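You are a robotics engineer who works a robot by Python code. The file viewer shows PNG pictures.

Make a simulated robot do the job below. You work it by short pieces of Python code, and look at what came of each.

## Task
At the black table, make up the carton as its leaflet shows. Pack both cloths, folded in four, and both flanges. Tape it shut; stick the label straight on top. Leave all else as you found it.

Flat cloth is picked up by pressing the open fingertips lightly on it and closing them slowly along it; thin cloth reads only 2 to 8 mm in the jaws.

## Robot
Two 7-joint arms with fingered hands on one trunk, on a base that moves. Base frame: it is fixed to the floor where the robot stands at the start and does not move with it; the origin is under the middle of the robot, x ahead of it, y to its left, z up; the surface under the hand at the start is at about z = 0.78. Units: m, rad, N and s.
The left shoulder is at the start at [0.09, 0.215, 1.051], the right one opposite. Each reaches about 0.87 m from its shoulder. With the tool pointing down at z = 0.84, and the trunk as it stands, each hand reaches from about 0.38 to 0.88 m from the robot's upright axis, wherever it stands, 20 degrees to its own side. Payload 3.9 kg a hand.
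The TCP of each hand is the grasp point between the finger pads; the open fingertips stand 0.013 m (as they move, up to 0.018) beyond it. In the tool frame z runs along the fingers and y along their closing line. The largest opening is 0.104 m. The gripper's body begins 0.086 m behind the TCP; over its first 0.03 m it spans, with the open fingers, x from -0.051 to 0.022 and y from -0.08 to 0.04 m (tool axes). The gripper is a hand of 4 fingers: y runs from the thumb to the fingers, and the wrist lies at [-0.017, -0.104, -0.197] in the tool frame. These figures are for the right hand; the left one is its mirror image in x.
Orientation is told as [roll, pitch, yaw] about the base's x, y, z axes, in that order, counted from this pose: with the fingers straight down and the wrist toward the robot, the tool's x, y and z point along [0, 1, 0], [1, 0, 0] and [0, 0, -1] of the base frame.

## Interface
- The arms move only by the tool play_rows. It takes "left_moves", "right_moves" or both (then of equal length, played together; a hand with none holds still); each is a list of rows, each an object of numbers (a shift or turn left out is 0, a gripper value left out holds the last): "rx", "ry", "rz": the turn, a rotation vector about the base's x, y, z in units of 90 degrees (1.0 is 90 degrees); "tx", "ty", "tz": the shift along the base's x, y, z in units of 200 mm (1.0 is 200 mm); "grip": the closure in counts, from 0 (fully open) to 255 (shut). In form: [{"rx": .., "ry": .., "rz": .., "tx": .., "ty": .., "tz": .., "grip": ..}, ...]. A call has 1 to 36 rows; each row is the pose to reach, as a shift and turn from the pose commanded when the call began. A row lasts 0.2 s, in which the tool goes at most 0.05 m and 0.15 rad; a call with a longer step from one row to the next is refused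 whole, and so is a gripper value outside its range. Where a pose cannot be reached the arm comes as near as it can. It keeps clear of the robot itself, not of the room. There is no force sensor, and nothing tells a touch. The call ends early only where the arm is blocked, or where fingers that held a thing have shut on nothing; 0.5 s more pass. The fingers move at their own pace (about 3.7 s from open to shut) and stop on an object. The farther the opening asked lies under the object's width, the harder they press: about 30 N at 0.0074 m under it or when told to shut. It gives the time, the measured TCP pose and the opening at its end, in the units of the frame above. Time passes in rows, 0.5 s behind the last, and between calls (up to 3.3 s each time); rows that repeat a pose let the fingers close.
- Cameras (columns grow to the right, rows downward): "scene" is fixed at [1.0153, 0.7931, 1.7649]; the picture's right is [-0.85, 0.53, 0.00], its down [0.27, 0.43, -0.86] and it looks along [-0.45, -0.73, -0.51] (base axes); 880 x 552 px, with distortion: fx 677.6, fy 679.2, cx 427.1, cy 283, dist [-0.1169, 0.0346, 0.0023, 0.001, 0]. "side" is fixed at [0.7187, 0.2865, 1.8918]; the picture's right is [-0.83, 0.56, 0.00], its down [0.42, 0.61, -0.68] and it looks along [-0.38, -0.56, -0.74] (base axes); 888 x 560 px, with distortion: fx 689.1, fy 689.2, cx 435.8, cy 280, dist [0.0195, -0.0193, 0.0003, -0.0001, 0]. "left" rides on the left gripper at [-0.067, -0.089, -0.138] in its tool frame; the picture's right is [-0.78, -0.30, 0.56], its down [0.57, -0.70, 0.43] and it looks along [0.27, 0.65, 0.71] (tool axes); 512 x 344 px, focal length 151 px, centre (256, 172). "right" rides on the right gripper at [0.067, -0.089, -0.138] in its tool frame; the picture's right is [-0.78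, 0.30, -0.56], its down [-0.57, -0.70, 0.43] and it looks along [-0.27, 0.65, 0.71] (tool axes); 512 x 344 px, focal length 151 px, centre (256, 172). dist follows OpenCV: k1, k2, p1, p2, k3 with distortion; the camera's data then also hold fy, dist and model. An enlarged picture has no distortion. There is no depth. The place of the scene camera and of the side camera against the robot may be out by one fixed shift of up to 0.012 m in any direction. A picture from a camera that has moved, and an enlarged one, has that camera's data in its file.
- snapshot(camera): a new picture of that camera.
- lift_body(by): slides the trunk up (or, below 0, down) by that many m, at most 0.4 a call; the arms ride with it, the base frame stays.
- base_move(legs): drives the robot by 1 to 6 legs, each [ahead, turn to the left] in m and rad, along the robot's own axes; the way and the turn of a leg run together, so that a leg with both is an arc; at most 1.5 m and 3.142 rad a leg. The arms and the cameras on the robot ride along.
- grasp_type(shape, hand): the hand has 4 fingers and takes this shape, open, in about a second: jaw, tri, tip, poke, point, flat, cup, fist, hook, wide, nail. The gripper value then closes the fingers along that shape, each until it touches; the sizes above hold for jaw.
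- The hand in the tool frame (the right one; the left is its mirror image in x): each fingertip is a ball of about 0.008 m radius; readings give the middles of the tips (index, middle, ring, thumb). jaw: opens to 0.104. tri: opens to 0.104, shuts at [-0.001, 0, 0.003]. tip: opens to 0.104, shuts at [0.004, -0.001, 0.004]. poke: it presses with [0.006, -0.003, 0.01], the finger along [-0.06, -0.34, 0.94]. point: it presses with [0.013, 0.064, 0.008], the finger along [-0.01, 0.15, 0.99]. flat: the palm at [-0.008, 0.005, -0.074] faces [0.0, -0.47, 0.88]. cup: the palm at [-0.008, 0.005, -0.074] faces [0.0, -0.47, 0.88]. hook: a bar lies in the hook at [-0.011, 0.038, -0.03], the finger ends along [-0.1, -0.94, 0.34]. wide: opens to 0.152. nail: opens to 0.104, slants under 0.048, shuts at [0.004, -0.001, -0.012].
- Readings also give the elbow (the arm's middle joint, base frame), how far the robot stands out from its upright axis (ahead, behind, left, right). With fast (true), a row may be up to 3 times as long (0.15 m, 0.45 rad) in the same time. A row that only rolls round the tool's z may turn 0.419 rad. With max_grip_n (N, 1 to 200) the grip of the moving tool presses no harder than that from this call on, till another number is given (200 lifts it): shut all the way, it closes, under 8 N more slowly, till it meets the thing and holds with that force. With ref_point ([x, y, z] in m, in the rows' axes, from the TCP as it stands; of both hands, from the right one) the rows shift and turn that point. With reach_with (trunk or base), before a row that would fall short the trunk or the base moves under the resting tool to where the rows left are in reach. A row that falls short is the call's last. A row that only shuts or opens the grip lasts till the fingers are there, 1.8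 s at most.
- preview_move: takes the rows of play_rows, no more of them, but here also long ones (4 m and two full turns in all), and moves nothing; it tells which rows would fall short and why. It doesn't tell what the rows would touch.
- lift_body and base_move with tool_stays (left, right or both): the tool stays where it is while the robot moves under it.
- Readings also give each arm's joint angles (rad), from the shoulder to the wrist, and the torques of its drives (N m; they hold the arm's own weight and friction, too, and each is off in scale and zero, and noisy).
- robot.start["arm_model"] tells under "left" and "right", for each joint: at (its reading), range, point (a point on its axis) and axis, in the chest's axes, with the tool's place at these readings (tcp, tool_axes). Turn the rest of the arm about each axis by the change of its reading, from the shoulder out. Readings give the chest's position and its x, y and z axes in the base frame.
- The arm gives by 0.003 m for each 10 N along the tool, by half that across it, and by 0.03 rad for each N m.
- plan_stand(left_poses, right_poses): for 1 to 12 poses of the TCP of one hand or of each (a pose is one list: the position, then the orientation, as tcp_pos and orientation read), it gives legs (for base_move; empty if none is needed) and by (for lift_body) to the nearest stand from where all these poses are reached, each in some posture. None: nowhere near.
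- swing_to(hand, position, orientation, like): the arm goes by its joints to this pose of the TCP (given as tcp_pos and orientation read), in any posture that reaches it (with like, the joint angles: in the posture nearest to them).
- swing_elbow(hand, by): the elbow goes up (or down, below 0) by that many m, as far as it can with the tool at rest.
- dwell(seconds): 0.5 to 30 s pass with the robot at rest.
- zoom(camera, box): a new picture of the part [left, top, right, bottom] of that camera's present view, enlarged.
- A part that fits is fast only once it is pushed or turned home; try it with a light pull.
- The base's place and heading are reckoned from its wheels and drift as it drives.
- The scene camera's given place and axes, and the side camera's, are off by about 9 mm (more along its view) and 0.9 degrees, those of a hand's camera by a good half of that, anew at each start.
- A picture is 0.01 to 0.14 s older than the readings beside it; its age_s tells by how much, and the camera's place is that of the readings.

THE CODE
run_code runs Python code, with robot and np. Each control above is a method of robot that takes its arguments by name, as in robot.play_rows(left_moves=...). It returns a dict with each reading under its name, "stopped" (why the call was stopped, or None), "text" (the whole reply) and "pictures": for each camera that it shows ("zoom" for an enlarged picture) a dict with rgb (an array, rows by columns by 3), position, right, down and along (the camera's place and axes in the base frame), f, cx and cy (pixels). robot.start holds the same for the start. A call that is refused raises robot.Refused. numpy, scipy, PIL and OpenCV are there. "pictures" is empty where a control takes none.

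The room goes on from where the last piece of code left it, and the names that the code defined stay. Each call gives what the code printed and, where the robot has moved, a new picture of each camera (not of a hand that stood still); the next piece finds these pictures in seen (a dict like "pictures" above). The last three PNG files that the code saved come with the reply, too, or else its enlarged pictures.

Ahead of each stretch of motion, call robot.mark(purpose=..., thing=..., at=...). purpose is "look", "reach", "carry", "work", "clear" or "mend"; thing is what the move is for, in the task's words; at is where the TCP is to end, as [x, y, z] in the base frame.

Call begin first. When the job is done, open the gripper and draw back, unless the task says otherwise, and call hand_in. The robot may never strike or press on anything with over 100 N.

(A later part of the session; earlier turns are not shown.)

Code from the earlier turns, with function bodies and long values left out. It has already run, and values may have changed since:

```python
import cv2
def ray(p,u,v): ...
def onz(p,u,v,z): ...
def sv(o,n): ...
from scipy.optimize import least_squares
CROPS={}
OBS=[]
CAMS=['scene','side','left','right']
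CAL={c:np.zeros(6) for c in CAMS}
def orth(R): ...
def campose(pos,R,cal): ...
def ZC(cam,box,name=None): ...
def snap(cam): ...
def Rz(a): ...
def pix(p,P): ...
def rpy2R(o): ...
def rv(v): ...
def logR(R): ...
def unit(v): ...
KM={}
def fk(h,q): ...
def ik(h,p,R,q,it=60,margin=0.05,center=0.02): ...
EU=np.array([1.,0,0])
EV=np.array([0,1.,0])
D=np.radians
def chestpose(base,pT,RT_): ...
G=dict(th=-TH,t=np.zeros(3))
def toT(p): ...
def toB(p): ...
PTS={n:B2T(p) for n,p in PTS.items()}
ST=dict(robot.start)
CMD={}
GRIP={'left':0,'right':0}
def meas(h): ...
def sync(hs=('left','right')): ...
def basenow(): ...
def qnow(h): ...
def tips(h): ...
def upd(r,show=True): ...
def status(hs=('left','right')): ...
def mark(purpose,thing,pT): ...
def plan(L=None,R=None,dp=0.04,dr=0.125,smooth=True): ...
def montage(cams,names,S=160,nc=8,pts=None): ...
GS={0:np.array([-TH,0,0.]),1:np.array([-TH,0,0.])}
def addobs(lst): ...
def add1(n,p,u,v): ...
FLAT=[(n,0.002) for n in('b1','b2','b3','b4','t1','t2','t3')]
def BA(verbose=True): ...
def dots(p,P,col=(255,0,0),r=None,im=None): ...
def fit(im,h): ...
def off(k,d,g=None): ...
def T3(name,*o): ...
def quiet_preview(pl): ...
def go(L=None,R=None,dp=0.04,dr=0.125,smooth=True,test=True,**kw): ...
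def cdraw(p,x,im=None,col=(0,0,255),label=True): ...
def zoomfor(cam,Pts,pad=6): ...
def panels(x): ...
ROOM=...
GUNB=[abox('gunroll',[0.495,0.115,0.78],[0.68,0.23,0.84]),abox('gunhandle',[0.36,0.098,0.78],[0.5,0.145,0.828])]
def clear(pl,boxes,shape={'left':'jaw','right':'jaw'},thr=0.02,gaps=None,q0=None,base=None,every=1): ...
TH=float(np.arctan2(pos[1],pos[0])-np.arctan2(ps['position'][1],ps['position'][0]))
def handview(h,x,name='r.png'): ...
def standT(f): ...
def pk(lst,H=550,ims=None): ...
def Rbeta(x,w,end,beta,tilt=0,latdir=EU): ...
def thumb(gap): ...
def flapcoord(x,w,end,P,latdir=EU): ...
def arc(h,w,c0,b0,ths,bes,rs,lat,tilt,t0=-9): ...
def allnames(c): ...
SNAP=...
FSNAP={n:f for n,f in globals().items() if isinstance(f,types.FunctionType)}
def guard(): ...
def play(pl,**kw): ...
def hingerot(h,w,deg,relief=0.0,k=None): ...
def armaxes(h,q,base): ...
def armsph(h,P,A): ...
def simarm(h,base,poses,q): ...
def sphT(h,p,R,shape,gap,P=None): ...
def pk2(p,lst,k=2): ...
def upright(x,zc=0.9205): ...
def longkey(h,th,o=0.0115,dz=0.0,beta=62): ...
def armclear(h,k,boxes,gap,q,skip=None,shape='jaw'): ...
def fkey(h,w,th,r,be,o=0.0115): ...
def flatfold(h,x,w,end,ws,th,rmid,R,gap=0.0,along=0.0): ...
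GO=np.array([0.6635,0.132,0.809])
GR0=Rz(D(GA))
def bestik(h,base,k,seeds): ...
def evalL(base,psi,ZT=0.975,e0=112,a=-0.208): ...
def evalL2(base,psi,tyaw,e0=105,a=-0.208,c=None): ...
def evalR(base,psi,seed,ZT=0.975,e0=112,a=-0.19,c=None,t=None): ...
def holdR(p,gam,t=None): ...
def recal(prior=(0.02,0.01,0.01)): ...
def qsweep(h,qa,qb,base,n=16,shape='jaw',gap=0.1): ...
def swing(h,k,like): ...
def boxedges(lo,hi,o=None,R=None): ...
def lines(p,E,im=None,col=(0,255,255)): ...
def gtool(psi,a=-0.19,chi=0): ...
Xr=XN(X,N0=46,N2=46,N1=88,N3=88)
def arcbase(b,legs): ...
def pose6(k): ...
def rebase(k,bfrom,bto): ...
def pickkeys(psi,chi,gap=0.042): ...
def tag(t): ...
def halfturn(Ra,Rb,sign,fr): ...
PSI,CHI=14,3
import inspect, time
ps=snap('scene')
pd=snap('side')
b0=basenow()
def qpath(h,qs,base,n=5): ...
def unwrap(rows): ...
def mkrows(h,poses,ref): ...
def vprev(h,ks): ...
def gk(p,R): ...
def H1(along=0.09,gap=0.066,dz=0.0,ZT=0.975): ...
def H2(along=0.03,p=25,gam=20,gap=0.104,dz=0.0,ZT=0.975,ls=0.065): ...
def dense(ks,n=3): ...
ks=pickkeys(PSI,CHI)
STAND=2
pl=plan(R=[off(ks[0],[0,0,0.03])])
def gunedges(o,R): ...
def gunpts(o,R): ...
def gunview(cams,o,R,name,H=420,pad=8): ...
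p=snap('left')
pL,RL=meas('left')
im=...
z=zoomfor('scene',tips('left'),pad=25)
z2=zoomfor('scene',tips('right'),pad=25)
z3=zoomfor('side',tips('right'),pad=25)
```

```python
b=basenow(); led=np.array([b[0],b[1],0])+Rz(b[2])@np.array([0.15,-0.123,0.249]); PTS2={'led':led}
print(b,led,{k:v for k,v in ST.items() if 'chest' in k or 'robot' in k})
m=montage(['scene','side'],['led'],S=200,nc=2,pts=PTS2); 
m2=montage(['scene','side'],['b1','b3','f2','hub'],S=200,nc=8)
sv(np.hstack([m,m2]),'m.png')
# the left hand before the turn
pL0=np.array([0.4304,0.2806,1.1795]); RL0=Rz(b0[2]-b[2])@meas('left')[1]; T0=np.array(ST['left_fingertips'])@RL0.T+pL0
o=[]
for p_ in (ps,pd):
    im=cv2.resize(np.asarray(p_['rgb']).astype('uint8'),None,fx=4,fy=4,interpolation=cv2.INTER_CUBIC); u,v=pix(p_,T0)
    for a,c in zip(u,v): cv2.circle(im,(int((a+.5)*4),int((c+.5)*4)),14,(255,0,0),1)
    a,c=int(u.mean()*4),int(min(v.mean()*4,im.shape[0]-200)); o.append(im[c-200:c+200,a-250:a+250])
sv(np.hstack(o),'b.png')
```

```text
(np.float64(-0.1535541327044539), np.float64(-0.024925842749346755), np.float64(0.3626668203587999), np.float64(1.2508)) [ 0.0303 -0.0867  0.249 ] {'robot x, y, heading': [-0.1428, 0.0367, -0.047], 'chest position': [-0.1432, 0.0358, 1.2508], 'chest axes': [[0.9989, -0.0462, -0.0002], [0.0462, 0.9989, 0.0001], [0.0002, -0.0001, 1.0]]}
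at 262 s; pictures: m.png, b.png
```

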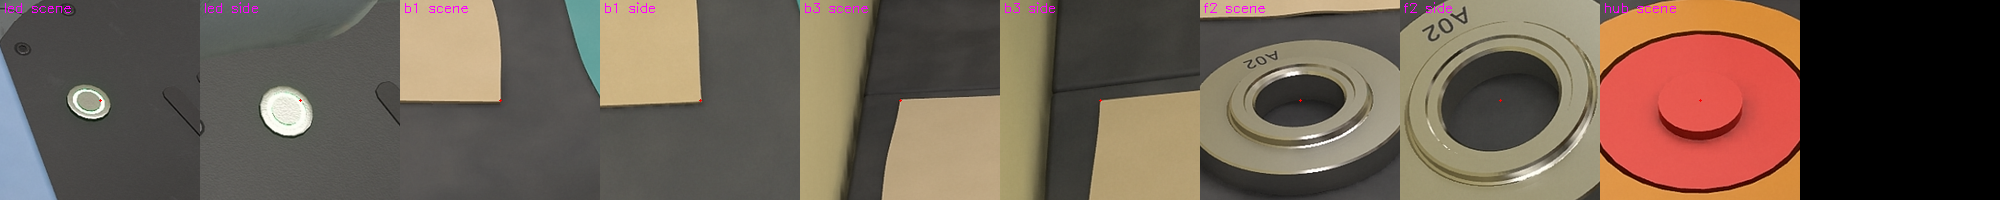

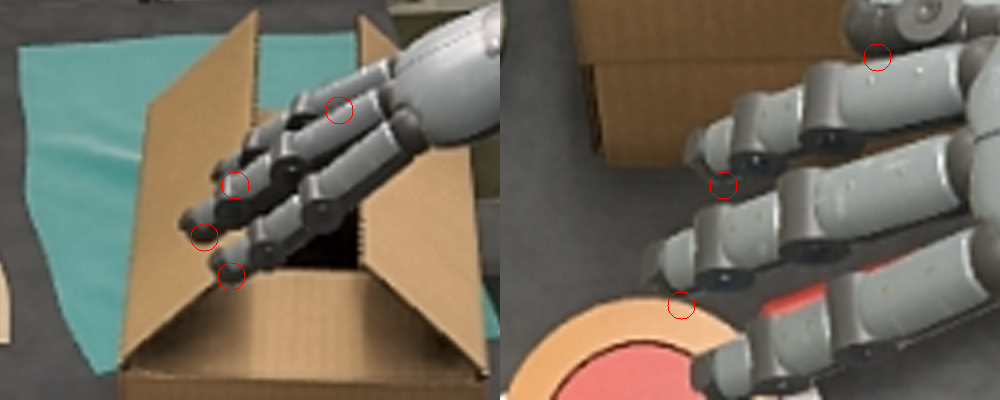

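```python
def croppix(n,c,u,v):
    p,u0,v0,i,S,nc=CROPS[(n,c)]; return (p,u-(i%nc)*S+u0,v-(i//nc)*S+v0)
ledm=T3('led',croppix('led','scene',89,102),croppix('led','side',286,111)); print('led off',ledm-led)
for h in ('left','right'):
    p_,R_,P_,A_=fk(h,qnow(h)); b=basenow(); pw=Rz(b[2])@p_+[b[0],b[1],b[3]]; Rw=Rz(b[2])@R_
    print(h,'fk-told',np.round((pw-meas(h)[0])*1000,1),np.round(np.degrees(logR(Rw@meas(h)[1].T)),2)); print(np.round(A_@Rz(b[2]).T,2))
sv(montage(['left'],['hub','rol','l1','l2'],S=240,nc=4),'m.png')
r=robot.snapshot(camera='left'); print(r['text'][:1500]); print({k:v for k,v in r['pictures']['left'].items() if k!='rgb'})
```

```text
led [ 0.0396 -0.0807  0.2566] [0.2 0.2]
led off [0.0093 0.006  0.0076]
left fk-told [-0.1 -0.8 -0.6] [ 0.    0.12 -0.18]
[[ 0.34 -0.89 -0.3 ]
 [ 0.92  0.24  0.32]
 [ 0.26 -0.97 -0.01]
 [ 0.29  0.09 -0.95]
 [-0.92  0.29 -0.25]
 [-0.2  -0.92 -0.34]
 [-0.58 -0.17  0.8 ]]
right fk-told [ 0.3 -0.4  0.6] [ 0.08 -0.07 -0.07]
[[ 0.34 -0.89  0.3 ]
 [ 0.43 -0.13 -0.89]
 [ 0.86  0.37  0.36]
 [-0.49  0.37  0.79]
 [ 0.09  0.92 -0.38]
 [ 0.94  0.05  0.32]
 [ 0.28 -0.61 -0.74]]
taken
{'position': array([0.32  , 0.3043, 1.3174]), 'right': array([-0.3917, -0.7309, -0.5589]), 'down': array([-0.6213,  0.6582, -0.4252]), 'along': array([ 0.6787,  0.1807, -0.7119]), 'f': 151.2, 'cx': 256.0, 'cy': 172.0, 'age_s': 0.046}
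at 262 s; pictures: m.png
```

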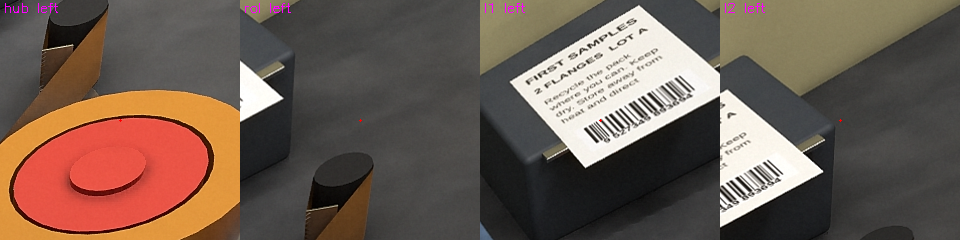

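```python
for c,u,v in (('scene',89,102),('side',286,111)): print(c,onz(*croppix('led',c,u,v),0.249)-led)
obsL=[(n,)+croppix(n,'left',u,v) for n,u,v in (('hub',107,171),('rol',344,170),('l1',584,167),('l2',823,171))]
zL=zoomfor('scene',tips('left'),pad=25); sv(np.asarray(zL['rgb']).astype('uint8'),'b.png'); print(np.asarray(zL['rgb']).shape, pix(zL,tips('left')))
print([ (o['c'],o['stand'],np.round(o['pos'],2)) for o in OBS if o['c']=='left'][::4])
print({h:np.round(KM[h]['q0'],2) for h in KM})
```

```text
scene [ 0.0061 -0.0002  0.    ]
side [0.0071 0.003  0.    ]
(548, 880, 3) (array([374.7369, 403.6069, 507.8354, 455.6609]), array([276.321 , 371.2778, 424.1872, 123.4495]))
[('left', 0, array([ 0.51, -0.16,  1.14])), ('left', 0, array([ 0.51, -0.16,  1.14])), ('left', 1, array([ 0.23, -0.35,  1.26])), ('left', 1, array([ 0.23, -0.35,  1.26])), ('left', 1, array([ 0.23, -0.35,  1.26]))]
{'left': array([ 1.87,  0.57, -1.25,  1.23, -1.83,  1.45, -2.08]), 'right': array([-0.44,  1.11,  0.94,  2.33,  1.39, -1.57,  0.28])}
at 262 s; pictures: b.png
```

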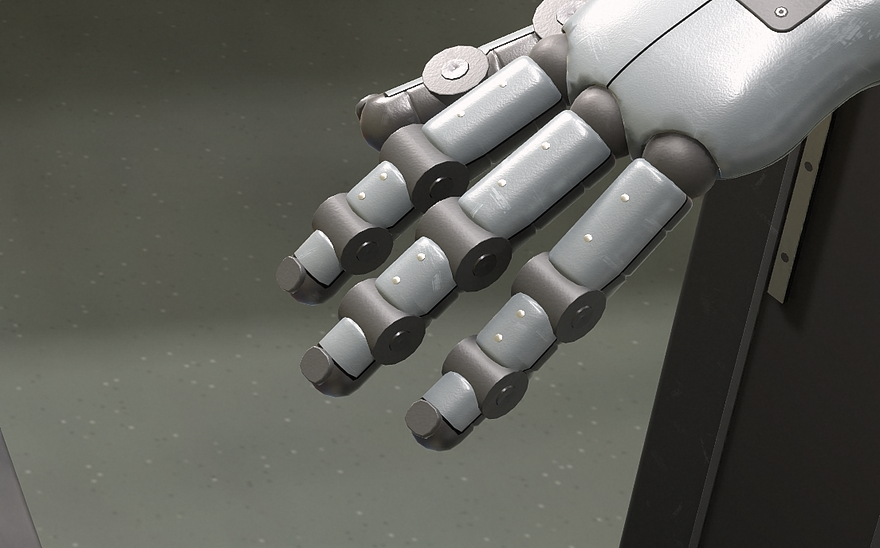

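```python
ftL=[(310,276),(335,367),(440,421),(388,121)]
def perturb(h,dq,dbase):
    q=qnow(h); b=basenow(); p1,R1,_,_=fk(h,q); p2,R2,_,_=fk(h,q+dq)
    Rb=Rz(b[2]); o=np.array([b[0],b[1],b[3]]); Rn=Rz(b[2]+dbase[2]); on=o+[dbase[0],dbase[1],0]
    pw1,Rw1=Rb@p1+o,Rb@R1; pw2,Rw2=Rn@p2+on,Rn@R2; dR=Rw2@Rw1.T
    return lambda P:(np.atleast_2d(P)-pw1)@dR.T+pw2, dR
def resid(dq,dbase):
    f,dR=perturb('left',dq,dbase); r=[]
    for n,p,u,v in obsL:
        q=dict(p); q.update(position=f(p['position'])[0],right=dR@p['right'],down=dR@p['down'],along=dR@p['along']); uu,vv=pix(q,PTS[n][None]); d=(PTS[n]-q['position'])@q['along']
        r+=[(uu[0]-u)*d/p['f'],(vv[0]-v)*d/p['f']]
    T_=f(tips('left')); uu,vv=pix(zL,T_); d=(T_[0]-zL['position'])@zL['along']
    for (u,v),a,c in zip(ftL,uu,vv): r+=[(a-u)*d/zL['f'],(c-v)*d/zL['f']]
    return np.array(r)*1000
db=np.array([0.0065,0.0015,0])
print(np.round(resid(np.zeros(7),db),1))
for j in range(7):
    s=least_squares(lambda x:resid(np.eye(7)[j]*x[0],db+[0,0,x[1]*0]),[0,0]); print(j+1,'%.2f deg'%np.degrees(s.x[0]),np.round(s.fun,1))
s=least_squares(lambda x:np.r_[resid(x[:7],db+[0,0,x[7]]),x[:7]/0.01,x[7]/0.003],np.zeros(8)); print(np.round(np.degrees(s.x),2),np.round(s.fun[:16],1))
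```

```text
[ 12.6 -22.   14.7 -24.6  14.2 -25.1  15.3 -26.   11.2   1.6  12.1   2.7  11.8   2.5  12.2   2. ]
1 1.30 deg [14.5 -6.1 15.6 -5.7 16.5 -4.5 15.9 -5.3  8.7 -9.5  9.3 -8.7  9.  -8.8 10.3 -8.3]
2 -1.66 deg [-8.5 -7.  -7.8 -5.7 -5.3 -7.4 -6.4 -5.9  5.8  1.4  6.   2.8  5.1  3.2  7.6  2.1]
3 0.99 deg [ 17.6 -10.5  19.7 -11.1  20.1 -10.7  20.3 -11.3  11.7  -5.6  12.6  -4.6  12.4  -4.8  13.   -4.8]
4 0.96 deg [ -3.1 -22.1  -3.3 -23.2  -2.8 -22.3  -3.3 -23.4   8.4  -3.2   8.7  -2.5   7.9  -2.8   9.9  -2. ]
5 1.42 deg [ -8.8 -15.9  -7.5 -16.1  -5.  -18.2  -5.8 -16.9   9.8   1.   10.3   2.4   9.7   2.5  11.1   1.4]
6 1.84 deg [ 8.6 -0.   8.9  2.1 10.3  2.8  9.3  3.   5.9 -4.7  6.1 -3.6  5.5 -3.2  8.  -3.3]
7 0.96 deg [ 15.8 -15.8  20.  -18.4  19.8 -20.6  21.6 -20.3  11.5   2.   12.7   3.4  12.6   3.2  12.    2.1]
[ 0.28 -0.94 -0.64 -0.06 -0.46  1.01  0.45 -0.43] [-0.7 -0.9 -0.5  0.3  0.9 -0.2  0.2  0.4  0.1 -1.1  0.1  0.1 -0.9  0.5  2.1  0. ]
at 262 s; pictures: none, as the robot has not moved
```

```python
from collections import Counter
print(Counter((o['c'],o['stand'],tuple(np.round(o['pos'],3))) for o in OBS))
for h in ('left','right'): print(h,robot.start['pictures'][h]['position'],robot.start[h+'_joint angles'],robot.start['chest position'])
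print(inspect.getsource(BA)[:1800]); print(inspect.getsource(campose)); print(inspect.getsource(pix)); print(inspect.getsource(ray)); print(FLAT)
print([(o['c'],o['n']) for o in OBS if o['stand']==0 and o['c'] in('left','right')])
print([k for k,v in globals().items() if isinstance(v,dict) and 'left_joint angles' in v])
```

```text
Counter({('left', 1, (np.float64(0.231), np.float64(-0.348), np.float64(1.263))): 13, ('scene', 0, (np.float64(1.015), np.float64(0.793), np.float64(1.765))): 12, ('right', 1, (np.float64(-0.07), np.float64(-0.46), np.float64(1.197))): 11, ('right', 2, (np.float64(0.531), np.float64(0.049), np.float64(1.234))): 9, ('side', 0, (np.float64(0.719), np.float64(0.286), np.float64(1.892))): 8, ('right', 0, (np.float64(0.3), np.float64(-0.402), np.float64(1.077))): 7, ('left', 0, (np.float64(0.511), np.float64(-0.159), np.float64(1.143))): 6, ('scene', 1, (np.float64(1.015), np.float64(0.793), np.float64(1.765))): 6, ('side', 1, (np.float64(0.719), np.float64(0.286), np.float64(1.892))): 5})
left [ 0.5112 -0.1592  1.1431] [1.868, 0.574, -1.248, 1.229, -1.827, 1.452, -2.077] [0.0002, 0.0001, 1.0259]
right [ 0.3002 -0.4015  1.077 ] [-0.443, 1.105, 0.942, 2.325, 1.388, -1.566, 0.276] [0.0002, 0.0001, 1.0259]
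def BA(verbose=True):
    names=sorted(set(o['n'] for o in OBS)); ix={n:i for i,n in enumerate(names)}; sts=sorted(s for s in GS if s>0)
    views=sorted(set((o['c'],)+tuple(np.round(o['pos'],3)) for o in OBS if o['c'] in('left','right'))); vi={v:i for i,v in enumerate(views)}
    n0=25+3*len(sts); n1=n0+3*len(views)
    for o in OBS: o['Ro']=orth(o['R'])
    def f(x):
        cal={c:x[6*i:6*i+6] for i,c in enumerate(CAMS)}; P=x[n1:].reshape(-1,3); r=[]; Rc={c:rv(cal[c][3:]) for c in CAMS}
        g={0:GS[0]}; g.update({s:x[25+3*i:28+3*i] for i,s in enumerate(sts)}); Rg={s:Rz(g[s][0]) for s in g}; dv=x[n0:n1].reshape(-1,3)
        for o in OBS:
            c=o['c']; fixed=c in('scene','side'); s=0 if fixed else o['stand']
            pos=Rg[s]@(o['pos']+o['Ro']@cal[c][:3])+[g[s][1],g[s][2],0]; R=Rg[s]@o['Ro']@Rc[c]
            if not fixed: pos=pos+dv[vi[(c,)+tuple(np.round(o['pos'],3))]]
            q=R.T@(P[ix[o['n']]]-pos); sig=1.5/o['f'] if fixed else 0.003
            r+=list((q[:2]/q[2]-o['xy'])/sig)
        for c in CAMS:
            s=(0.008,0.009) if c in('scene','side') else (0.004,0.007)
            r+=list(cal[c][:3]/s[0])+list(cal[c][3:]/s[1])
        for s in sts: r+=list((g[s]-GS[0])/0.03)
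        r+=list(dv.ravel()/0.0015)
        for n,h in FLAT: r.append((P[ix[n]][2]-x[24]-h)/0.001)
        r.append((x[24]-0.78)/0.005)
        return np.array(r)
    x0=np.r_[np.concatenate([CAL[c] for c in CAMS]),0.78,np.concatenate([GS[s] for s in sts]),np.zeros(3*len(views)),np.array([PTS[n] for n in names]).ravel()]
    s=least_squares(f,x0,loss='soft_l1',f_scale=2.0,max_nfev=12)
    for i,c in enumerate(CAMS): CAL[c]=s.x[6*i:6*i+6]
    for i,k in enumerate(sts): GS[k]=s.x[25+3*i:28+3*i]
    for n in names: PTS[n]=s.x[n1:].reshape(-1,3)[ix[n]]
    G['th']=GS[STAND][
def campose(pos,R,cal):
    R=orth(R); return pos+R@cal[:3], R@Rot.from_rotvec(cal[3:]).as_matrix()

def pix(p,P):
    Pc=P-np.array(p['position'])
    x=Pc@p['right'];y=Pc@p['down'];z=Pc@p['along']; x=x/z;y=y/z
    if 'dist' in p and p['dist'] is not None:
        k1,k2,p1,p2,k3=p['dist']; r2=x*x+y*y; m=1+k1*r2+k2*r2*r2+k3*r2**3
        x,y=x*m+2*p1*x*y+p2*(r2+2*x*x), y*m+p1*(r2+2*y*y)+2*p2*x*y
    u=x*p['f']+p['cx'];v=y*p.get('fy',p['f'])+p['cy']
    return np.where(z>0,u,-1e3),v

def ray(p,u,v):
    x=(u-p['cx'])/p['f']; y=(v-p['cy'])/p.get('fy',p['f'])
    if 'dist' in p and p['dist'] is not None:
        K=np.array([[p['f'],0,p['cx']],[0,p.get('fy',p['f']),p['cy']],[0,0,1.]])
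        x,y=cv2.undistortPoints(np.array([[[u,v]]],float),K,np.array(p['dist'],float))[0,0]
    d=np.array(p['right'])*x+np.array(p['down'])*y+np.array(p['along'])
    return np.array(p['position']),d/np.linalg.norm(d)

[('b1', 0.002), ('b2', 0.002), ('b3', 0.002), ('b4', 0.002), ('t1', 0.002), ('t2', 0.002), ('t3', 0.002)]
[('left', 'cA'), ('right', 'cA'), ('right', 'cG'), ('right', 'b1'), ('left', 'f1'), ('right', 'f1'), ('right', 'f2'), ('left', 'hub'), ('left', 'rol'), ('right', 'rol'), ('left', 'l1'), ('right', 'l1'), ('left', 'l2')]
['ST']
at 262 s; pictures: none, as the robot has not moved
```

```python
pS=snap('scene'); pD=snap('side')
zt1=ZC('side',[180,5,560,210]); zt2=ZC('scene',[255,110,530,255])
sv(np.asarray(zt1['rgb']).astype('uint8'),'a.png'); sv(np.asarray(zt2['rgb']).astype('uint8'),'b.png'); print(np.asarray(zt1['rgb']).shape,np.asarray(zt2['rgb']).shape)
```

```text
(562, 888, 3) (548, 880, 3)
at 262 s; pictures: a.png, b.png
```

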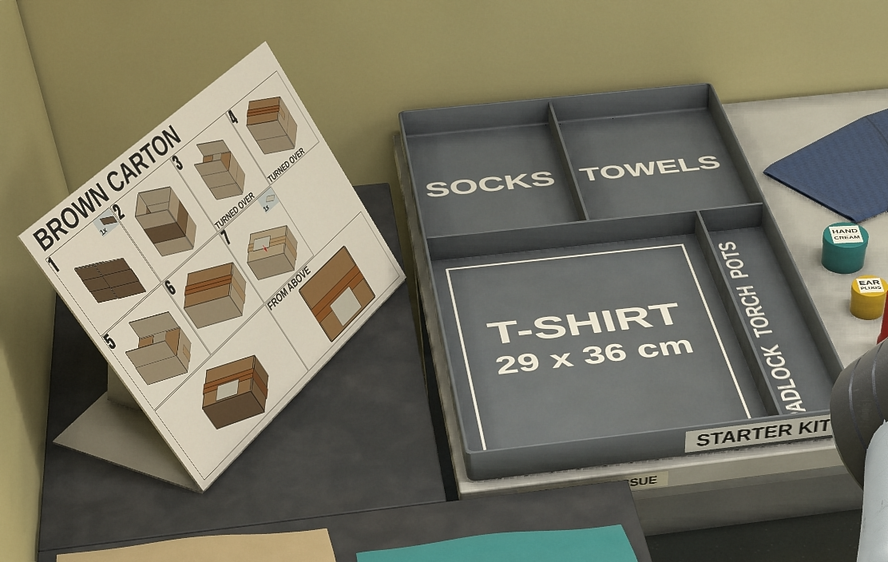

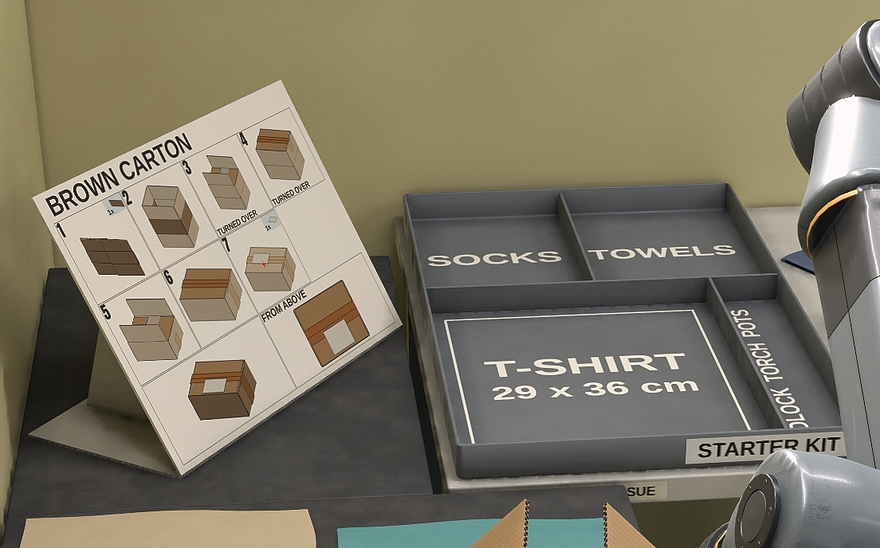

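```python
LM={}
def patch(p,P,e1,e2,half,res):
    g=np.arange(-half,half+res/2,res); A,B=np.meshgrid(g,g); W=P+A[...,None]*e1+B[...,None]*e2
    u,v=pix(p,W); im=np.asarray(p['rgb']).astype('float32'); sc=np.hypot(u[0,1]-u[0,0],v[0,1]-v[0,0])
    if sc>1.5: im=cv2.GaussianBlur(im,(0,0),0.4*sc)
    return cv2.remap(im,u.astype('float32'),v.astype('float32'),cv2.INTER_LINEAR,borderMode=cv2.BORDER_CONSTANT)
def prep(a,s=1.0):
    g=np.log(a+12); g=cv2.GaussianBlur(g,(0,0),s)-cv2.GaussianBlur(g,(0,0),6); return g.astype('float32')
def zoomP(cam,P,rad,base):
    h,w=np.asarray(base['rgb']).shape[:2]; u,v=pix(base,P[None]); u,v=u[0],v[0]
    if not(8<u<w-8 and 8<v<h-8): return None
    d=np.linalg.norm(P-base['position']); zc=(P-base['position'])@base['along']
    hh=min(max(h/12,1.2*rad*base['f']*d/zc**2),h/2-1); hw=min(hh*w/h,w/2-1)
    l=min(max(u-hw,0),w-2*hw); t=min(max(v-hh,0),h-2*hh); return ZC(cam,[int(l),int(t),int(l+2*hw),int(t+2*hh)])
def match(n,p,search=0.04):
    L=LM[n]; res=L['res']; im=prep(patch(p,PTS[n],L['e1'],L['e2'],L['half']+search,res)); r=cv2.matchTemplate(im,L['tpl'],cv2.TM_CCOEFF_NORMED)
    _,mx,_,(x,y)=cv2.minMaxLoc(r)
    if not(0<x<r.shape[1]-1 and 0<y<r.shape[0]-1): return None
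    dx=0.5*(r[y,x-1]-r[y,x+1])/(r[y,x-1]-2*mx+r[y,x+1]); dy=0.5*(r[y-1,x]-r[y+1,x])/(r[y-1,x]-2*mx+r[y+1,x])
    s=np.array([x+dx-(r.shape[1]-1)/2,y+dy-(r.shape[0]-1)/2])*res; u,v=pix(p,(PTS[n]+s[0]*L['e1']+s[1]*L['e2'])[None]); return mx,s,u[0],v[0]
def newlm(n,P,e1,e2,half,cam,base,res=0.001,obs=True):
    PTS[n]=np.array(P,float); p=zoomP(cam,PTS[n],half*1.6,base); k=int(round(0.012/res))
    tpl=prep(patch(p,PTS[n],e1,e2,half+k*res,res))[k:-k,k:-k]; LM[n]=dict(e1=e1,e2=e2,half=half,res=res,tpl=tpl.copy())
    if obs:
        u,v=pix(p,PTS[n][None]); add1(n,p,u[0],v[0])
lc=[T3('lf',(zt1,)+a,(zt2,)+b_) for a,b_ in (((19,237),(33,198)),((265,42),(280,80)),((406,279),(403,324)),((204,490),(182,474)))]
ty=[T3('ty',(zt1,)+a,(zt2,)+b_) for a,b_ in (((447,269),(445,320)),((682,245),(692,310)))]
le1=unit(lc[1]-lc[0]+lc[2]-lc[3]); le2=unit(lc[3]-lc[0]+lc[2]-lc[1]); le2=unit(le2-le1*(le1@le2))
def onleaf(a,b_): return (lc[0]*(1-a)+lc[1]*a)*(1-b_)+(lc[3]*(1-a)+lc[2]*a)*b_
zT=(ty[0][2]+ty[1][2])/2
for n,P in (('LA',onleaf(0.25,0.22)),('LB',onleaf(0.75,0.25)),('LC',onleaf(0.75,0.78)),('LD',onleaf(0.25,0.78))): newlm(n,P,le1,le2,0.045,'side',pD,res=0.0015)
for n,uv in (('TA',(530,345)),('TB',(655,335)),('TC',(650,168))): newlm(n,onz(zt1,*uv,zT),EU,EV,0.045,'side',pD,res=0.0015)
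for n in list(LM):
    p=zoomP('scene',PTS[n],0.08,pS); m=match(n,p,0.03); print(n,np.round(PTS[n],3),'%.2f'%m[0],np.round(m[1]*1000,1)); add1(n,p,m[2],m[3])
for n in ('b1','b2','b3','b4'): newlm(n,PTS[n],EU,EV,0.02,'side',pD,obs=False)
for n in ('f2',): newlm(n,PTS[n],EU,EV,0.03,'side',pD,obs=False)
newlm('lab',(PTS['l1']+PTS['l2'])/2+[0.04,0,0],EU,EV,0.03,'scene',pS,res=0.0008)
def observe(h,names=None,search=0.045,thr=0.55,add=True,base=None):
    live=base is None; base=snap(h) if live else base; out=[]
    for n in names or LM:
        nr=np.cross(LM[n]['e1'],LM[n]['e2']); d=unit(PTS[n]-base['position'])
        if abs(nr@d)<0.22: continue
        p=zoomP(h,PTS[n],LM[n]['half']+search,base) if live else base
        if p is None: continue
        m=match(n,p,search)
        if m is None: continue
        out.append('%s %.2f (%.0f,%.0f)%s'%(n,m[0],m[1][0]*1000,m[1][1]*1000,'' if m[0]>thr else ' x'))
        if add and m[0]>thr: add1(n,p,m[2],m[3]); OBS[-1].update(q=qnow(h),hd=ST['robot x, y, heading'][2],ch=np.array(ST['chest position']),auto=True)
    print(h,' | '.join(out))
observe('right',add=False); observe('left',add=False)
```

```text
lf [ 0.8371 -0.8327  1.0451] [0. 0.]
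lf [ 0.5938 -1.1665  1.0461] [0.5 0.5]
lf [ 0.4744 -1.067   0.7954] [0. 0.]
lf [ 0.7171 -0.7453  0.7895] [0.3 0.3]
ty [ 0.4247 -1.0888  0.7882] [0.5 0.5]
ty [ 0.1416 -1.0818  0.7894] [0.3 0.3]
LA [ 0.75  -0.896  0.989] 1.00 [-1.3  0. ]
LB [ 0.625 -1.059  0.983] 1.00 [-1.6 -0.1]
LC [ 0.561 -1.008  0.849] 0.97 [-2.4  0.8]
LD [ 0.683 -0.846  0.847] 0.99 [-1.8  0.3]
TA [ 0.352 -0.922  0.789] 0.98 [0.7 1.5]
TB [ 0.211 -0.913  0.789] 0.97 [0.7 1.7]
TC [ 0.142 -1.26   0.789] 0.97 [ 0.7 -0.3]
right LA 0.98 (-0,-1) | LB 0.96 (-1,1) | LC 0.98 (-2,3) | LD 0.98 (-0,1) | TA 0.98 (0,3) | TB 0.96 (1,4) | TC 0.93 (2,8) | b1 0.84 (0,-1) | b2 0.88 (2,-1) | b3 0.65 (1,-4) | b4 0.95 (0,-3) | f2 0.80 (0,-1) | lab 0.93 (2,2)
left lab 0.82 (-31,22)
at 262 s; pictures: 973_zoom.png, 974_zoom.png, 976_zoom.png
```

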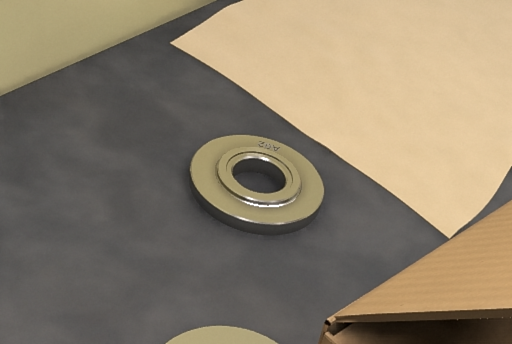

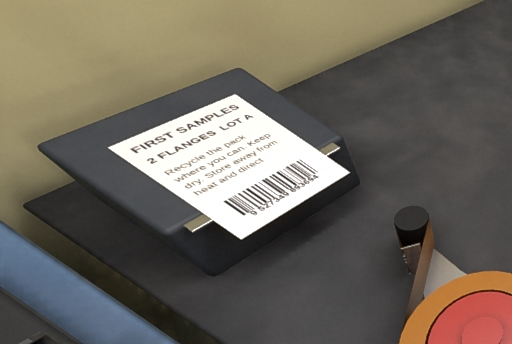

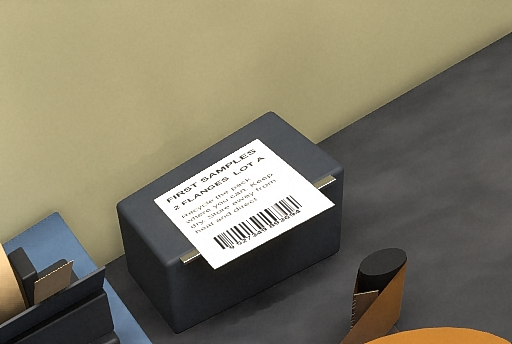

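```python
observe('right'); observe('left')
for n,p,u,v in obsL: add1(n,p,u,v); OBS[-1].update(q=qnow('left'),hd=ST['robot x, y, heading'][2],ch=np.array(ST['chest position']))
for o in OBS:
    if o['c']=='right' and o['stand']==2 and 'q' not in o: o.update(q=qnow('right'),hd=ST['robot x, y, heading'][2],ch=np.array(ST['chest position']))
    if o['c'] in('left','right') and o['stand']==0: o.update(q=np.array(robot.start[o['c']+'_joint angles']),hd=0.0,ch=np.array(robot.start['chest position']))
fz=[zoomfor('right',tips('right'),pad=16),zoomfor('scene',tips('right'),pad=14),zoomfor('side',tips('right'),pad=14)]
sv(np.hstack([fit(dots(z,tips('right'),r=0.008),440) for z in fz]),'b.png')
```

```text
right LA 0.98 (-0,-1) | LB 0.96 (-1,1) | LC 0.98 (-2,3) | LD 0.98 (-0,1) | TA 0.98 (0,3) | TB 0.96 (1,4) | TC 0.92 (2,8) | b1 0.84 (0,-1) | b2 0.88 (2,-1) | b3 0.65 (1,-4) | b4 0.95 (0,-3) | f2 0.80 (0,-1) | lab 0.93 (2,2)
left lab 0.82 (-31,22)
at 262 s; pictures: none, as the robot has not moved
```

```python
im=np.hstack([fit(dots(z,tips('right'),r=0.008),440) for z in fz]); print(im.shape)
sv(im[:,:1350].copy(),'b.png'); sv(im[:,1350:].copy(),'c.png')
```

```text
(440, 2055, 3)
at 262 s; pictures: b.png, c.png
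```

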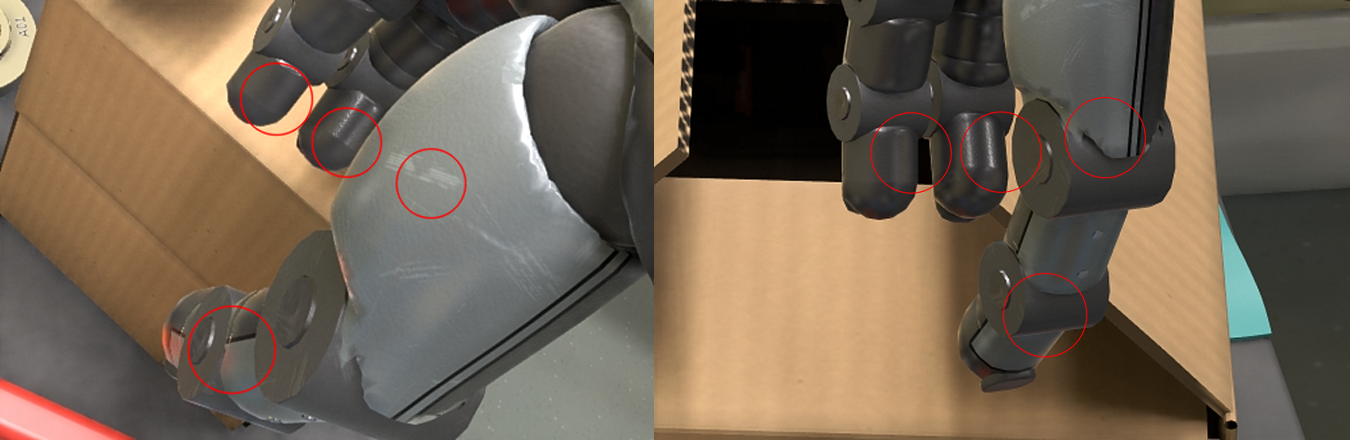

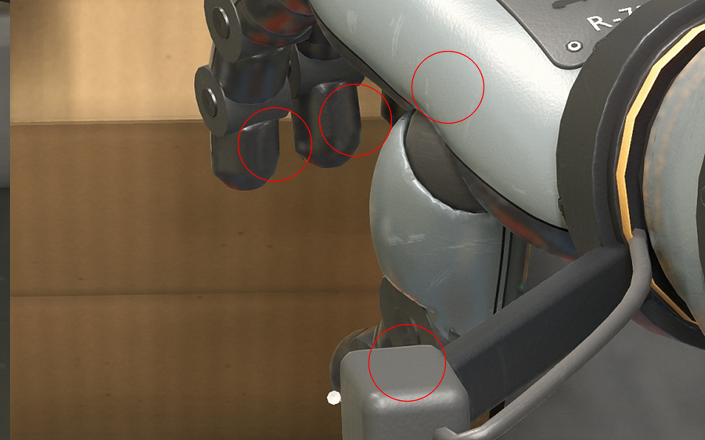

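```python
HOBS=[]   # points that ride on a hand (or the base), seen by any camera
def addtip(h,i,p,u,v,sig=0.001):
    HOBS.append(dict(h=h,pt=np.array(ST[h+'_fingertips'][i]),tcp=np.array(ST[h+'_tcp_pos']),Rt=rpy2R(ST[h+'_orientation']),q=qnow(h),hd=ST['robot x, y, heading'][2],ch=np.array(ST['chest position']),stand=STAND,c=p['cam'],pos=p['raw'][0],R=orth(p['raw'][1]),xy=np.array([(u-p['cx'])/p['f'],(v-p['cy'])/p['f']]),sig=sig))
for p,u,v,i in pk([(260,93,0),(330,138,1),(879,184,0),(969,185,1),(1350+245,157,0),(1350+327,135,1)],H=440,ims=fz): addtip('right',i,p,u,v)
for i in range(3): addtip('left',i,zL,*ftL[i],sig=0.002)
LOBS=[]
def addled(p,u,v): LOBS.append(dict(c=p['cam'],pos=p['raw'][0],R=orth(p['raw'][1]),xy=np.array([(u-p['cx'])/p['f'],(v-p['cy'])/p['f']]),stand=STAND,b=np.array(ST['robot x, y, heading'])))
addled(*croppix('led','scene',89,102)); addled(*croppix('led','side',286,111))
DQ={'left':np.zeros(7),'right':np.zeros(7)}; LEDP=np.array([0.15,-0.123,0.249])
def jac(o,h):
    if 'JA' not in o:
        _,_,P,A=fk(h,o['q']); Rb=Rz(o['hd']); o['JA']=A@Rb.T; o['JP']=P@Rb.T+o['ch']
    return o['JA'],o['JP']
def armcorr(o,h,dq,pos):
    A,P=jac(o,h); return dq@np.cross(A,pos-P),dq@A
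def BA2(free_fixed=True,verbose=True,sq=0.008):
    global LEDP
    use=[o for o in OBS if o['n'] not in('wG','wA')]
    names=sorted(set(o['n'] for o in use)); ix={n:i for i,n in enumerate(names)}; sts=sorted(s for s in GS if s>0)
    vk=lambda o:(o['c'],)+tuple(np.round(o['pos'],3)); views=sorted(set(vk(o) for o in use if o['c'] in('left','right'))); vi={v:i for i,v in enumerate(views)}
    known={vk(o):('q' in o) for o in use if o['c'] in('left','right')}
    n0=42+3*len(sts); n1=n0+6*len(views); groups={}
    for o in use:
        fixed=o['c'] in('scene','side'); groups.setdefault((o['c'],) if fixed else vk(o),[]).append(o); o.setdefault('Ro',orth(o['R']))
    GR=[]
    for k,L in groups.items(): GR.append((k,L[0],np.array([ix[o['n']] for o in L]),np.array([o['Ro'] for o in L]),np.array([o['xy'] for o in L]),np.array([max(1.5/o['f'],0.0005) if len(k)==1 else (0.0015 if o.get('auto') else 0.003) for o in L])))
    vs=np.array([[0.0008]*3+[0.0015]*3 if known[v] else [0.004]*3+[0.012]*3 for v in views]).ravel()
    def f(x):
        cal={c:x[6*i:6*i+6] for i,c in enumerate(CAMS)}; P=x[n1:].reshape(-1,3); r=[]; Rc={c:rv(cal[c][3:]) for c in CAMS}; dq={'left':x[25:32],'right':x[32:39]}
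        g={0:GS[0]}; g.update({s:x[42+3*i:45+3*i] for i,s in enumerate(sts)}); Rg={s:Rz(g[s][0]) for s in g}; tg={s:np.array([g[s][1],g[s][2],0]) for s in g}; dv=x[n0:n1].reshape(-1,6)
        for k,o,I,Ro,xy,sg in GR:
            c=o['c']; pos=o['pos']+o['Ro']@cal[c][:3]; R=Ro@Rc[c]; s=0
            if len(k)>1:
                s=o['stand']; d=dv[vi[k]]; dp,dw=armcorr(o,c,dq[c],pos) if 'q' in o else (0,0); pos=pos+dp+d[:3]; R=rv(dw+d[3:])@R
            q=np.einsum('nij,ni->nj',R,(P[I]-tg[s])@Rg[s]-pos); r.append(((q[:,:2]/q[:,2:]-xy)/sg[:,None]).ravel())
        for o in HOBS:
            c=o['c']; W=o['tcp']+o['Rt']@o['pt']
            if c in('scene','side'): W=W+armcorr(o,o['h'],dq[o['h']],W)[0]; W=(Rg[o['stand']]@W+tg[o['stand']])@Rg[0]
            q=(o['R']@Rc[c]).T@(W-o['pos']-o['R']@cal[c][:3]); r.append((q[:2]-o['xy']*q[2])/o['sig'])
        for o in LOBS:
            c=o['c']; W=np.r_[o['b'][:2],0]+Rz(o['b'][2])@x[39:42]; W=(Rg[o['stand']]@W+tg[o['stand']])@Rg[0]
            q=(o['R']@Rc[c]).T@(W-o['pos']-o['R']@cal[c][:3]); r.append((q[:2]-o['xy']*q[2])/0.001)
        for c in CAMS:
            s=(0.008,0.009) if c in('scene','side') else (0.004,0.007); r+=[cal[c][:3]/s[0],cal[c][3:]/s[1]]
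        for s in sts: r.append((g[s]-g[s-1])/0.01)
        r+=[dv.ravel()/vs,x[25:39]/sq,(x[39:42]-[0.15,-0.123,0.249])/[0.004,0.004,0.006]]
        r.append(np.array([(P[ix[n]][2]-x[24]-h)/0.001 for n,h in FLAT]+[(x[24]-0.78)/0.002]))
        r.append((P-P0).ravel()/0.05)
        return np.concatenate(r)
    P0=np.array([PTS[n] for n in names])
    x0=np.r_[np.concatenate([CAL[c] for c in CAMS]),0.78,DQ['left'],DQ['right'],LEDP,np.concatenate([GS[s] for s in sts]),np.zeros(6*len(views)),P0.ravel()]
    s=least_squares(f,x0,loss='soft_l1',f_scale=2.0,max_nfev=15,x_scale=0.003); x=s.x
    out=dict(CAL={c:x[6*i:6*i+6] for i,c in enumerate(CAMS)},DQ={'left':x[25:32],'right':x[32:39]},LEDP=x[39:42],GS={k:x[42+3*i:45+3*i] for i,k in enumerate(sts)},PTS={n:x[n1:].reshape(-1,3)[ix[n]] for n in names},table=x[24],dv=x[n0:n1].reshape(-1,6),fun=s.fun)
    print('cost %.1f n %d table %.4f'%(s.cost,len(s.fun),x[24]),'led',out['LEDP']); print('DQ deg',{h:np.round(np.degrees(v),2) for h,v in out['DQ'].items()})
    if verbose:
        for c in CAMS: print(c,np.round(out['CAL'][c]*1000,1))
        print({k:np.round((v-GS[0])*1000,1) for k,v in out['GS'].items()}); print(np.round(out['dv']*1000,1))
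        print({n:np.round((out['PTS'][n]-PTS[n])*1000,1) for n in ('b1','b2','b3','b4','f2','hub','rol','l1','l2')})
    return out
t0=time.time(); sol=BA2(); print(time.time()-t0)
```

```text
cost 20.3 n 411 table 0.7807 led [ 0.1492 -0.1229  0.2525]
DQ deg {'left': array([ 0.24, -0.13, -0.12, -0.01,  0.05,  0.71,  0.15]), 'right': array([-0.29, -0.15,  0.06,  0.45, -0.13,  0.16,  0.04])}
scene [-10.7  -1.5 -12.6  -7.2  -0.6 -14.6]
side [-3.2  6.5  3.  -5.4 -5.8 -1.2]
left [ 1.2 -1.7 -2.3 -1.8 -4.8 -0.7]
right [ 3.9  0.2 -6.  -0.6 -3.5 -0.9]
{1: array([ 0.1, -0.8,  3.5]), 2: array([-5.2, -1.1,  0.5])}
[[-1.7  0.6 -0.4  4.  -6.2  2.7]
 [ 0.  -0.1  0.  -0.1 -0.  -0. ]
 [-0.  -0.   0.1  0.2  0.   0.1]
 [ 2.1  0.4 -1.7 -1.3  1.8  0.8]
 [-0.1 -0.   0.1 -0.1  0.1  0.1]
 [-0.  -0.1  0.2 -0.2 -0.3  0. ]]
{'b1': array([ 0.1, -1.5,  0.8]), 'b2': array([ 0.8, -0.8,  0.7]), 'b3': array([ 1.5, -2.3,  0.5]), 'b4': array([ 0.9, -2.9,  0.6]), 'f2': array([ 0.2, -1. ,  0.7]), 'hub': array([-1. , -0.3,  1.3]), 'rol': array([-0.6, -0.6,  1.4]), 'l1': array([-0.6, -0.3,  1.2]), 'l2': array([-0.5, -0.6,  1.2])}
1.2582316398620605
at 262 s; pictures: none, as the robot has not moved
```

```python
def adopt(s):
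    global LEDP
    for c in CAMS: CAL[c]=s['CAL'][c].copy()
    for h in DQ: DQ[h]=s['DQ'][h].copy()
    LEDP=s['LEDP'].copy(); GS.update({k:v.copy() for k,v in s['GS'].items()}); PTS.update({k:v.copy() for k,v in s['PTS'].items()})
    G['th']=GS[STAND][0]; G['t']=np.array([GS[STAND][1],GS[STAND][2],0])
def corrB(h,pos,q=None):
    """true minus told, base frame: shift of the point pos that rides on the hand, and turn"""
    o=dict(q=qnow(h) if q is None else q,hd=ST['robot x, y, heading'][2],ch=np.array(ST['chest position'])); return armcorr(o,h,DQ[h],np.asarray(pos,float))
def trueT(h,p,R):
    dp,dw=corrB(h,p); return toT(np.asarray(p)+dp),Rz(G['th'])@rv(dw)@R
def cur(h): return trueT(h,*CMD[h])
def meas(h): return trueT(h,ST[h+'_tcp_pos'],rpy2R(ST[h+'_orientation']))
def toldB(h,poses):
    b=basenow(); q=qnow(h); out=[]
    for k in poses:
        q=ik(h,*chestpose(b,k[0],k[1]),q,it=25,center=0.004)[0]; pB=toB(k[0]); dp,dw=corrB(h,pB,q); out.append((pB-dp,rv(-dw)@Rz(-G['th'])@k[1],k[2]))
    return out
def rowsB(told,ref):
    rows=[]
    for p,R,g in told:
        t=(p-ref[0])/0.2; w=logR(R@ref[1].T)/(np.pi/2)
        rows.append(dict(tx=float(t[0]),ty=float(t[1]),tz=float(t[2]),rx=float(w[0]),ry=float(w[1]),rz=float(w[2]),grip=float(np.clip(round(g),0,255))))
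    return unwrap(rows)
def mkrows(h,poses,ref): return rowsB(toldB(h,poses),ref)
def _play(pl,**kw):
    n=len(next(iter(pl.values()))); nc=int(np.ceil(n/36)); cuts=np.round(np.linspace(0,n,nc+1)).astype(int)
    for a,b in zip(cuts[:-1],cuts[1:]):
        told={h:toldB(h,pl[h][a:b]) for h in pl}
        r=upd(robot.play_rows(**{h+'_moves':rowsB(told[h],CMD[h]) for h in pl},**kw))
        for h in pl:
            p,R,g=told[h][-1]; CMD[h]=(p,R); GRIP[h]=g
        extra=[l for l in r['text'].split('\n') if l.split(':')[0] not in robot.start and 'joints allow' not in l]
        if extra: print('NOTE',extra)
        short=any('out of reach' in l for l in extra)
        bad=[h for h in pl if np.linalg.norm(meas(h)[0]-cur(h)[0])>0.02]
        if r.get('stopped') or bad or short:
            print('!! play ended',bad)
            if r.get('stopped') or short: sync(list(pl))
            raise RuntimeError('move not completed')
    return True
def C(p,cam):
    q=dict(p); R=np.stack([p['right'],p['down'],p['along']],1); q['raw']=(np.array(p['position']),R)
    pos,R=campose(np.array(p['position']),R,CAL[cam])
    if cam in('scene','side'): pos=Rz(-TH)@pos if False else Rz(GS[0][0])@pos; R=Rz(GS[0][0])@R
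    else:
        dp,dw=corrB(cam,pos); pos=toT(pos+dp); R=Rz(G['th'])@rv(dw)@R
    q.update(position=pos,right=R[:,0],down=R[:,1],along=R[:,2],cam=cam); return q
print(TH,GS[0])
for n in ('cur','meas','mkrows','_play','C'):
    if n in FSNAP: FSNAP[n]=globals()[n]
adopt(sol); guard()
GO=GO+np.array([-0.0007,-0.0005,0.0005])
if 'GO' in SNAP: SNAP['GO']=GO.copy()
print(list(SNAP)); status()
for h in ('left','right'): print(h,np.round(corrB(h,ST[h+'_tcp_pos'])[0]*1000,1),np.round(np.degrees(corrB(h,ST[h+'_tcp_pos'])[1]),2))
observe('right',add=False); observe('left',add=False)
gunview(['right','left','scene'],GO,GR0,'g.png',H=330)
ks=pickkeys(PSI,CHI); pl=plan(R=ks[1:]); print(quiet_preview(pl)[:100]); clear(pl,ROOM+panels(Xr),shape={'left':'flat','right':'jaw'},thr=0.012)
```

```text
-0.4066617157146787 [0.4067 0.     0.    ]
['TH', 'RT', 'R0', 'FT', 'NT', 'EZ', 'EU', 'EV', 'FTIP', 'MID', 'JOPEN', 'JSHUT', 'KN', 'THB', 'FM', 'IM', 'GSPH', 'QNAT']
t 261.7 base [-0.147 -0.023  0.354  1.251]
left tcp [0.2458 0.4929 1.1815] err [ 0.1 -0.4  0.2] mm [0.1 0.  0.1] gap 0.0959 q [ 0.34  1.57 -0.02  2.12  1.39 -1.28  0.6 ] tau [9.68, 8.63, 9.21, 1.92, -1.36, 0.98, -0.22]
right tcp [0.4471 0.1548 1.0842] err [ 0.4  0.2 -0.4] mm [ 0.1 -0.1  0.2] gap 0.0403 q [ 1.93  0.36 -1.84  1.29  1.76 -1.82  3.01] tau [18.5, 7.21, 6.92, -3.5, -1.16, -0.74, 0.08]
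left [ 2.1 -3.   1.7] [-0.64 -0.59 -0.24]
right [-2.4  2.1 -4.4] [-0.03  0.37  0.5 ]
right LA 0.98 (-0,0) | LB 0.98 (-0,0) | LC 0.97 (0,0) | LD 0.99 (-0,0) | TA 0.98 (-0,1) | TB 0.96 (-0,1) | TC 0.94 (-0,1) | b1 0.84 (0,1) | b2 0.87 (-0,1) | b3 0.65 (-2,0) | b4 0.94 (-0,0) | f2 0.82 (-0,1) | lab 0.94 (-0,0)
left lab 0.91 (-0,0)
every row is in reach
right fingertips at the last pose, as now bent (base frame): [[0.494, -0.093, 
right rows 8 ikerr 0.0001 qend [ 1.4  -0.11 -2.25  0.58  1.73 -1.45  2.9 ] elbow [ 0.2073 -0.0028  1.1686] wrist [0.4077 0.2055 0.9497]
5 r.f2-W3 11
6 r.f2-W3 7 | r.f2-F3 7
7 r.f2-F3 8
at 262 s; pictures: scene, side, g.png
```

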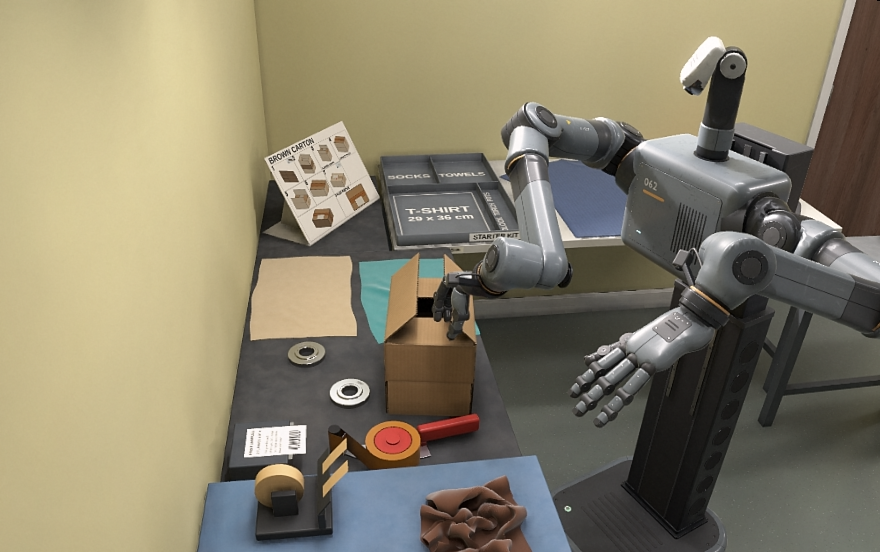

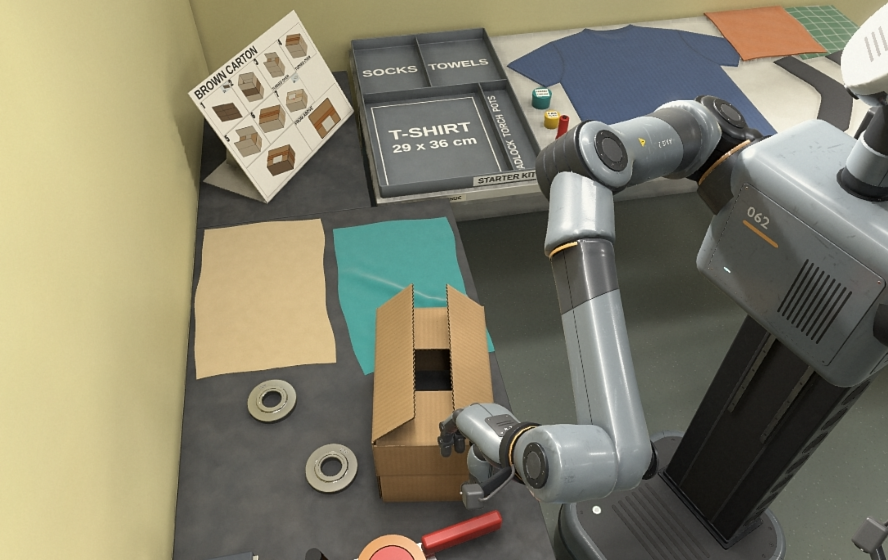

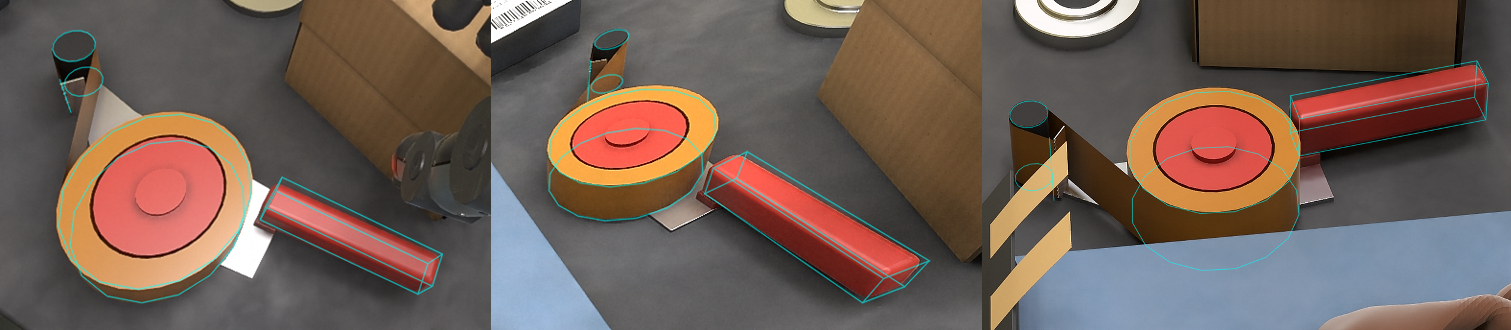

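```python
mark('reach','tape gun',ks[-1][0])
go(R=[ks[1],ks[2]],dp=0.035); status(['right']); observe('right')
p=snap('right'); im=dots(p,tips('right'),r=0.008,im=lines(p,gunedges(GO,GR0),im=cdraw(p,Xr))); sv(cv2.resize(im,None,fx=2,fy=2,interpolation=cv2.INTER_CUBIC),'r.png')
z=zoomfor('scene',np.vstack([tips('right'),gunpts(GO,GR0)[:12]]),pad=25); z2=zoomfor('left',np.vstack([tips('right'),gunpts(GO,GR0)[:12]]),pad=25)
sv(np.hstack([fit(dots(q,tips('right'),r=0.008),480) for q in (z,z2)]),'b.png')
```

```text
t 264.3 base [-0.147 -0.022  0.353  1.251]
right tcp [0.4717 0.1352 0.8502] err [ 0.8 -0.9  0.2] mm [ 0.   0.3 -0.1] gap 0.0416 q [ 1.52  0.06 -2.09  0.86  1.62 -1.52  2.99] tau [19.02, 4.91, 4.05, -3.22, -1.0, -0.59, 0.01]
right LA 0.63 (-3,1) | LB 0.19 (-16,-5) x | LC 0.14 (-32,11) x | b1 0.33 (-15,-38) x | b2 0.74 (-1,5) | b4 0.39 (19,7) x | f2 0.63 (-2,4)
at 264 s; pictures: scene, right, side, r.png, b.png
```

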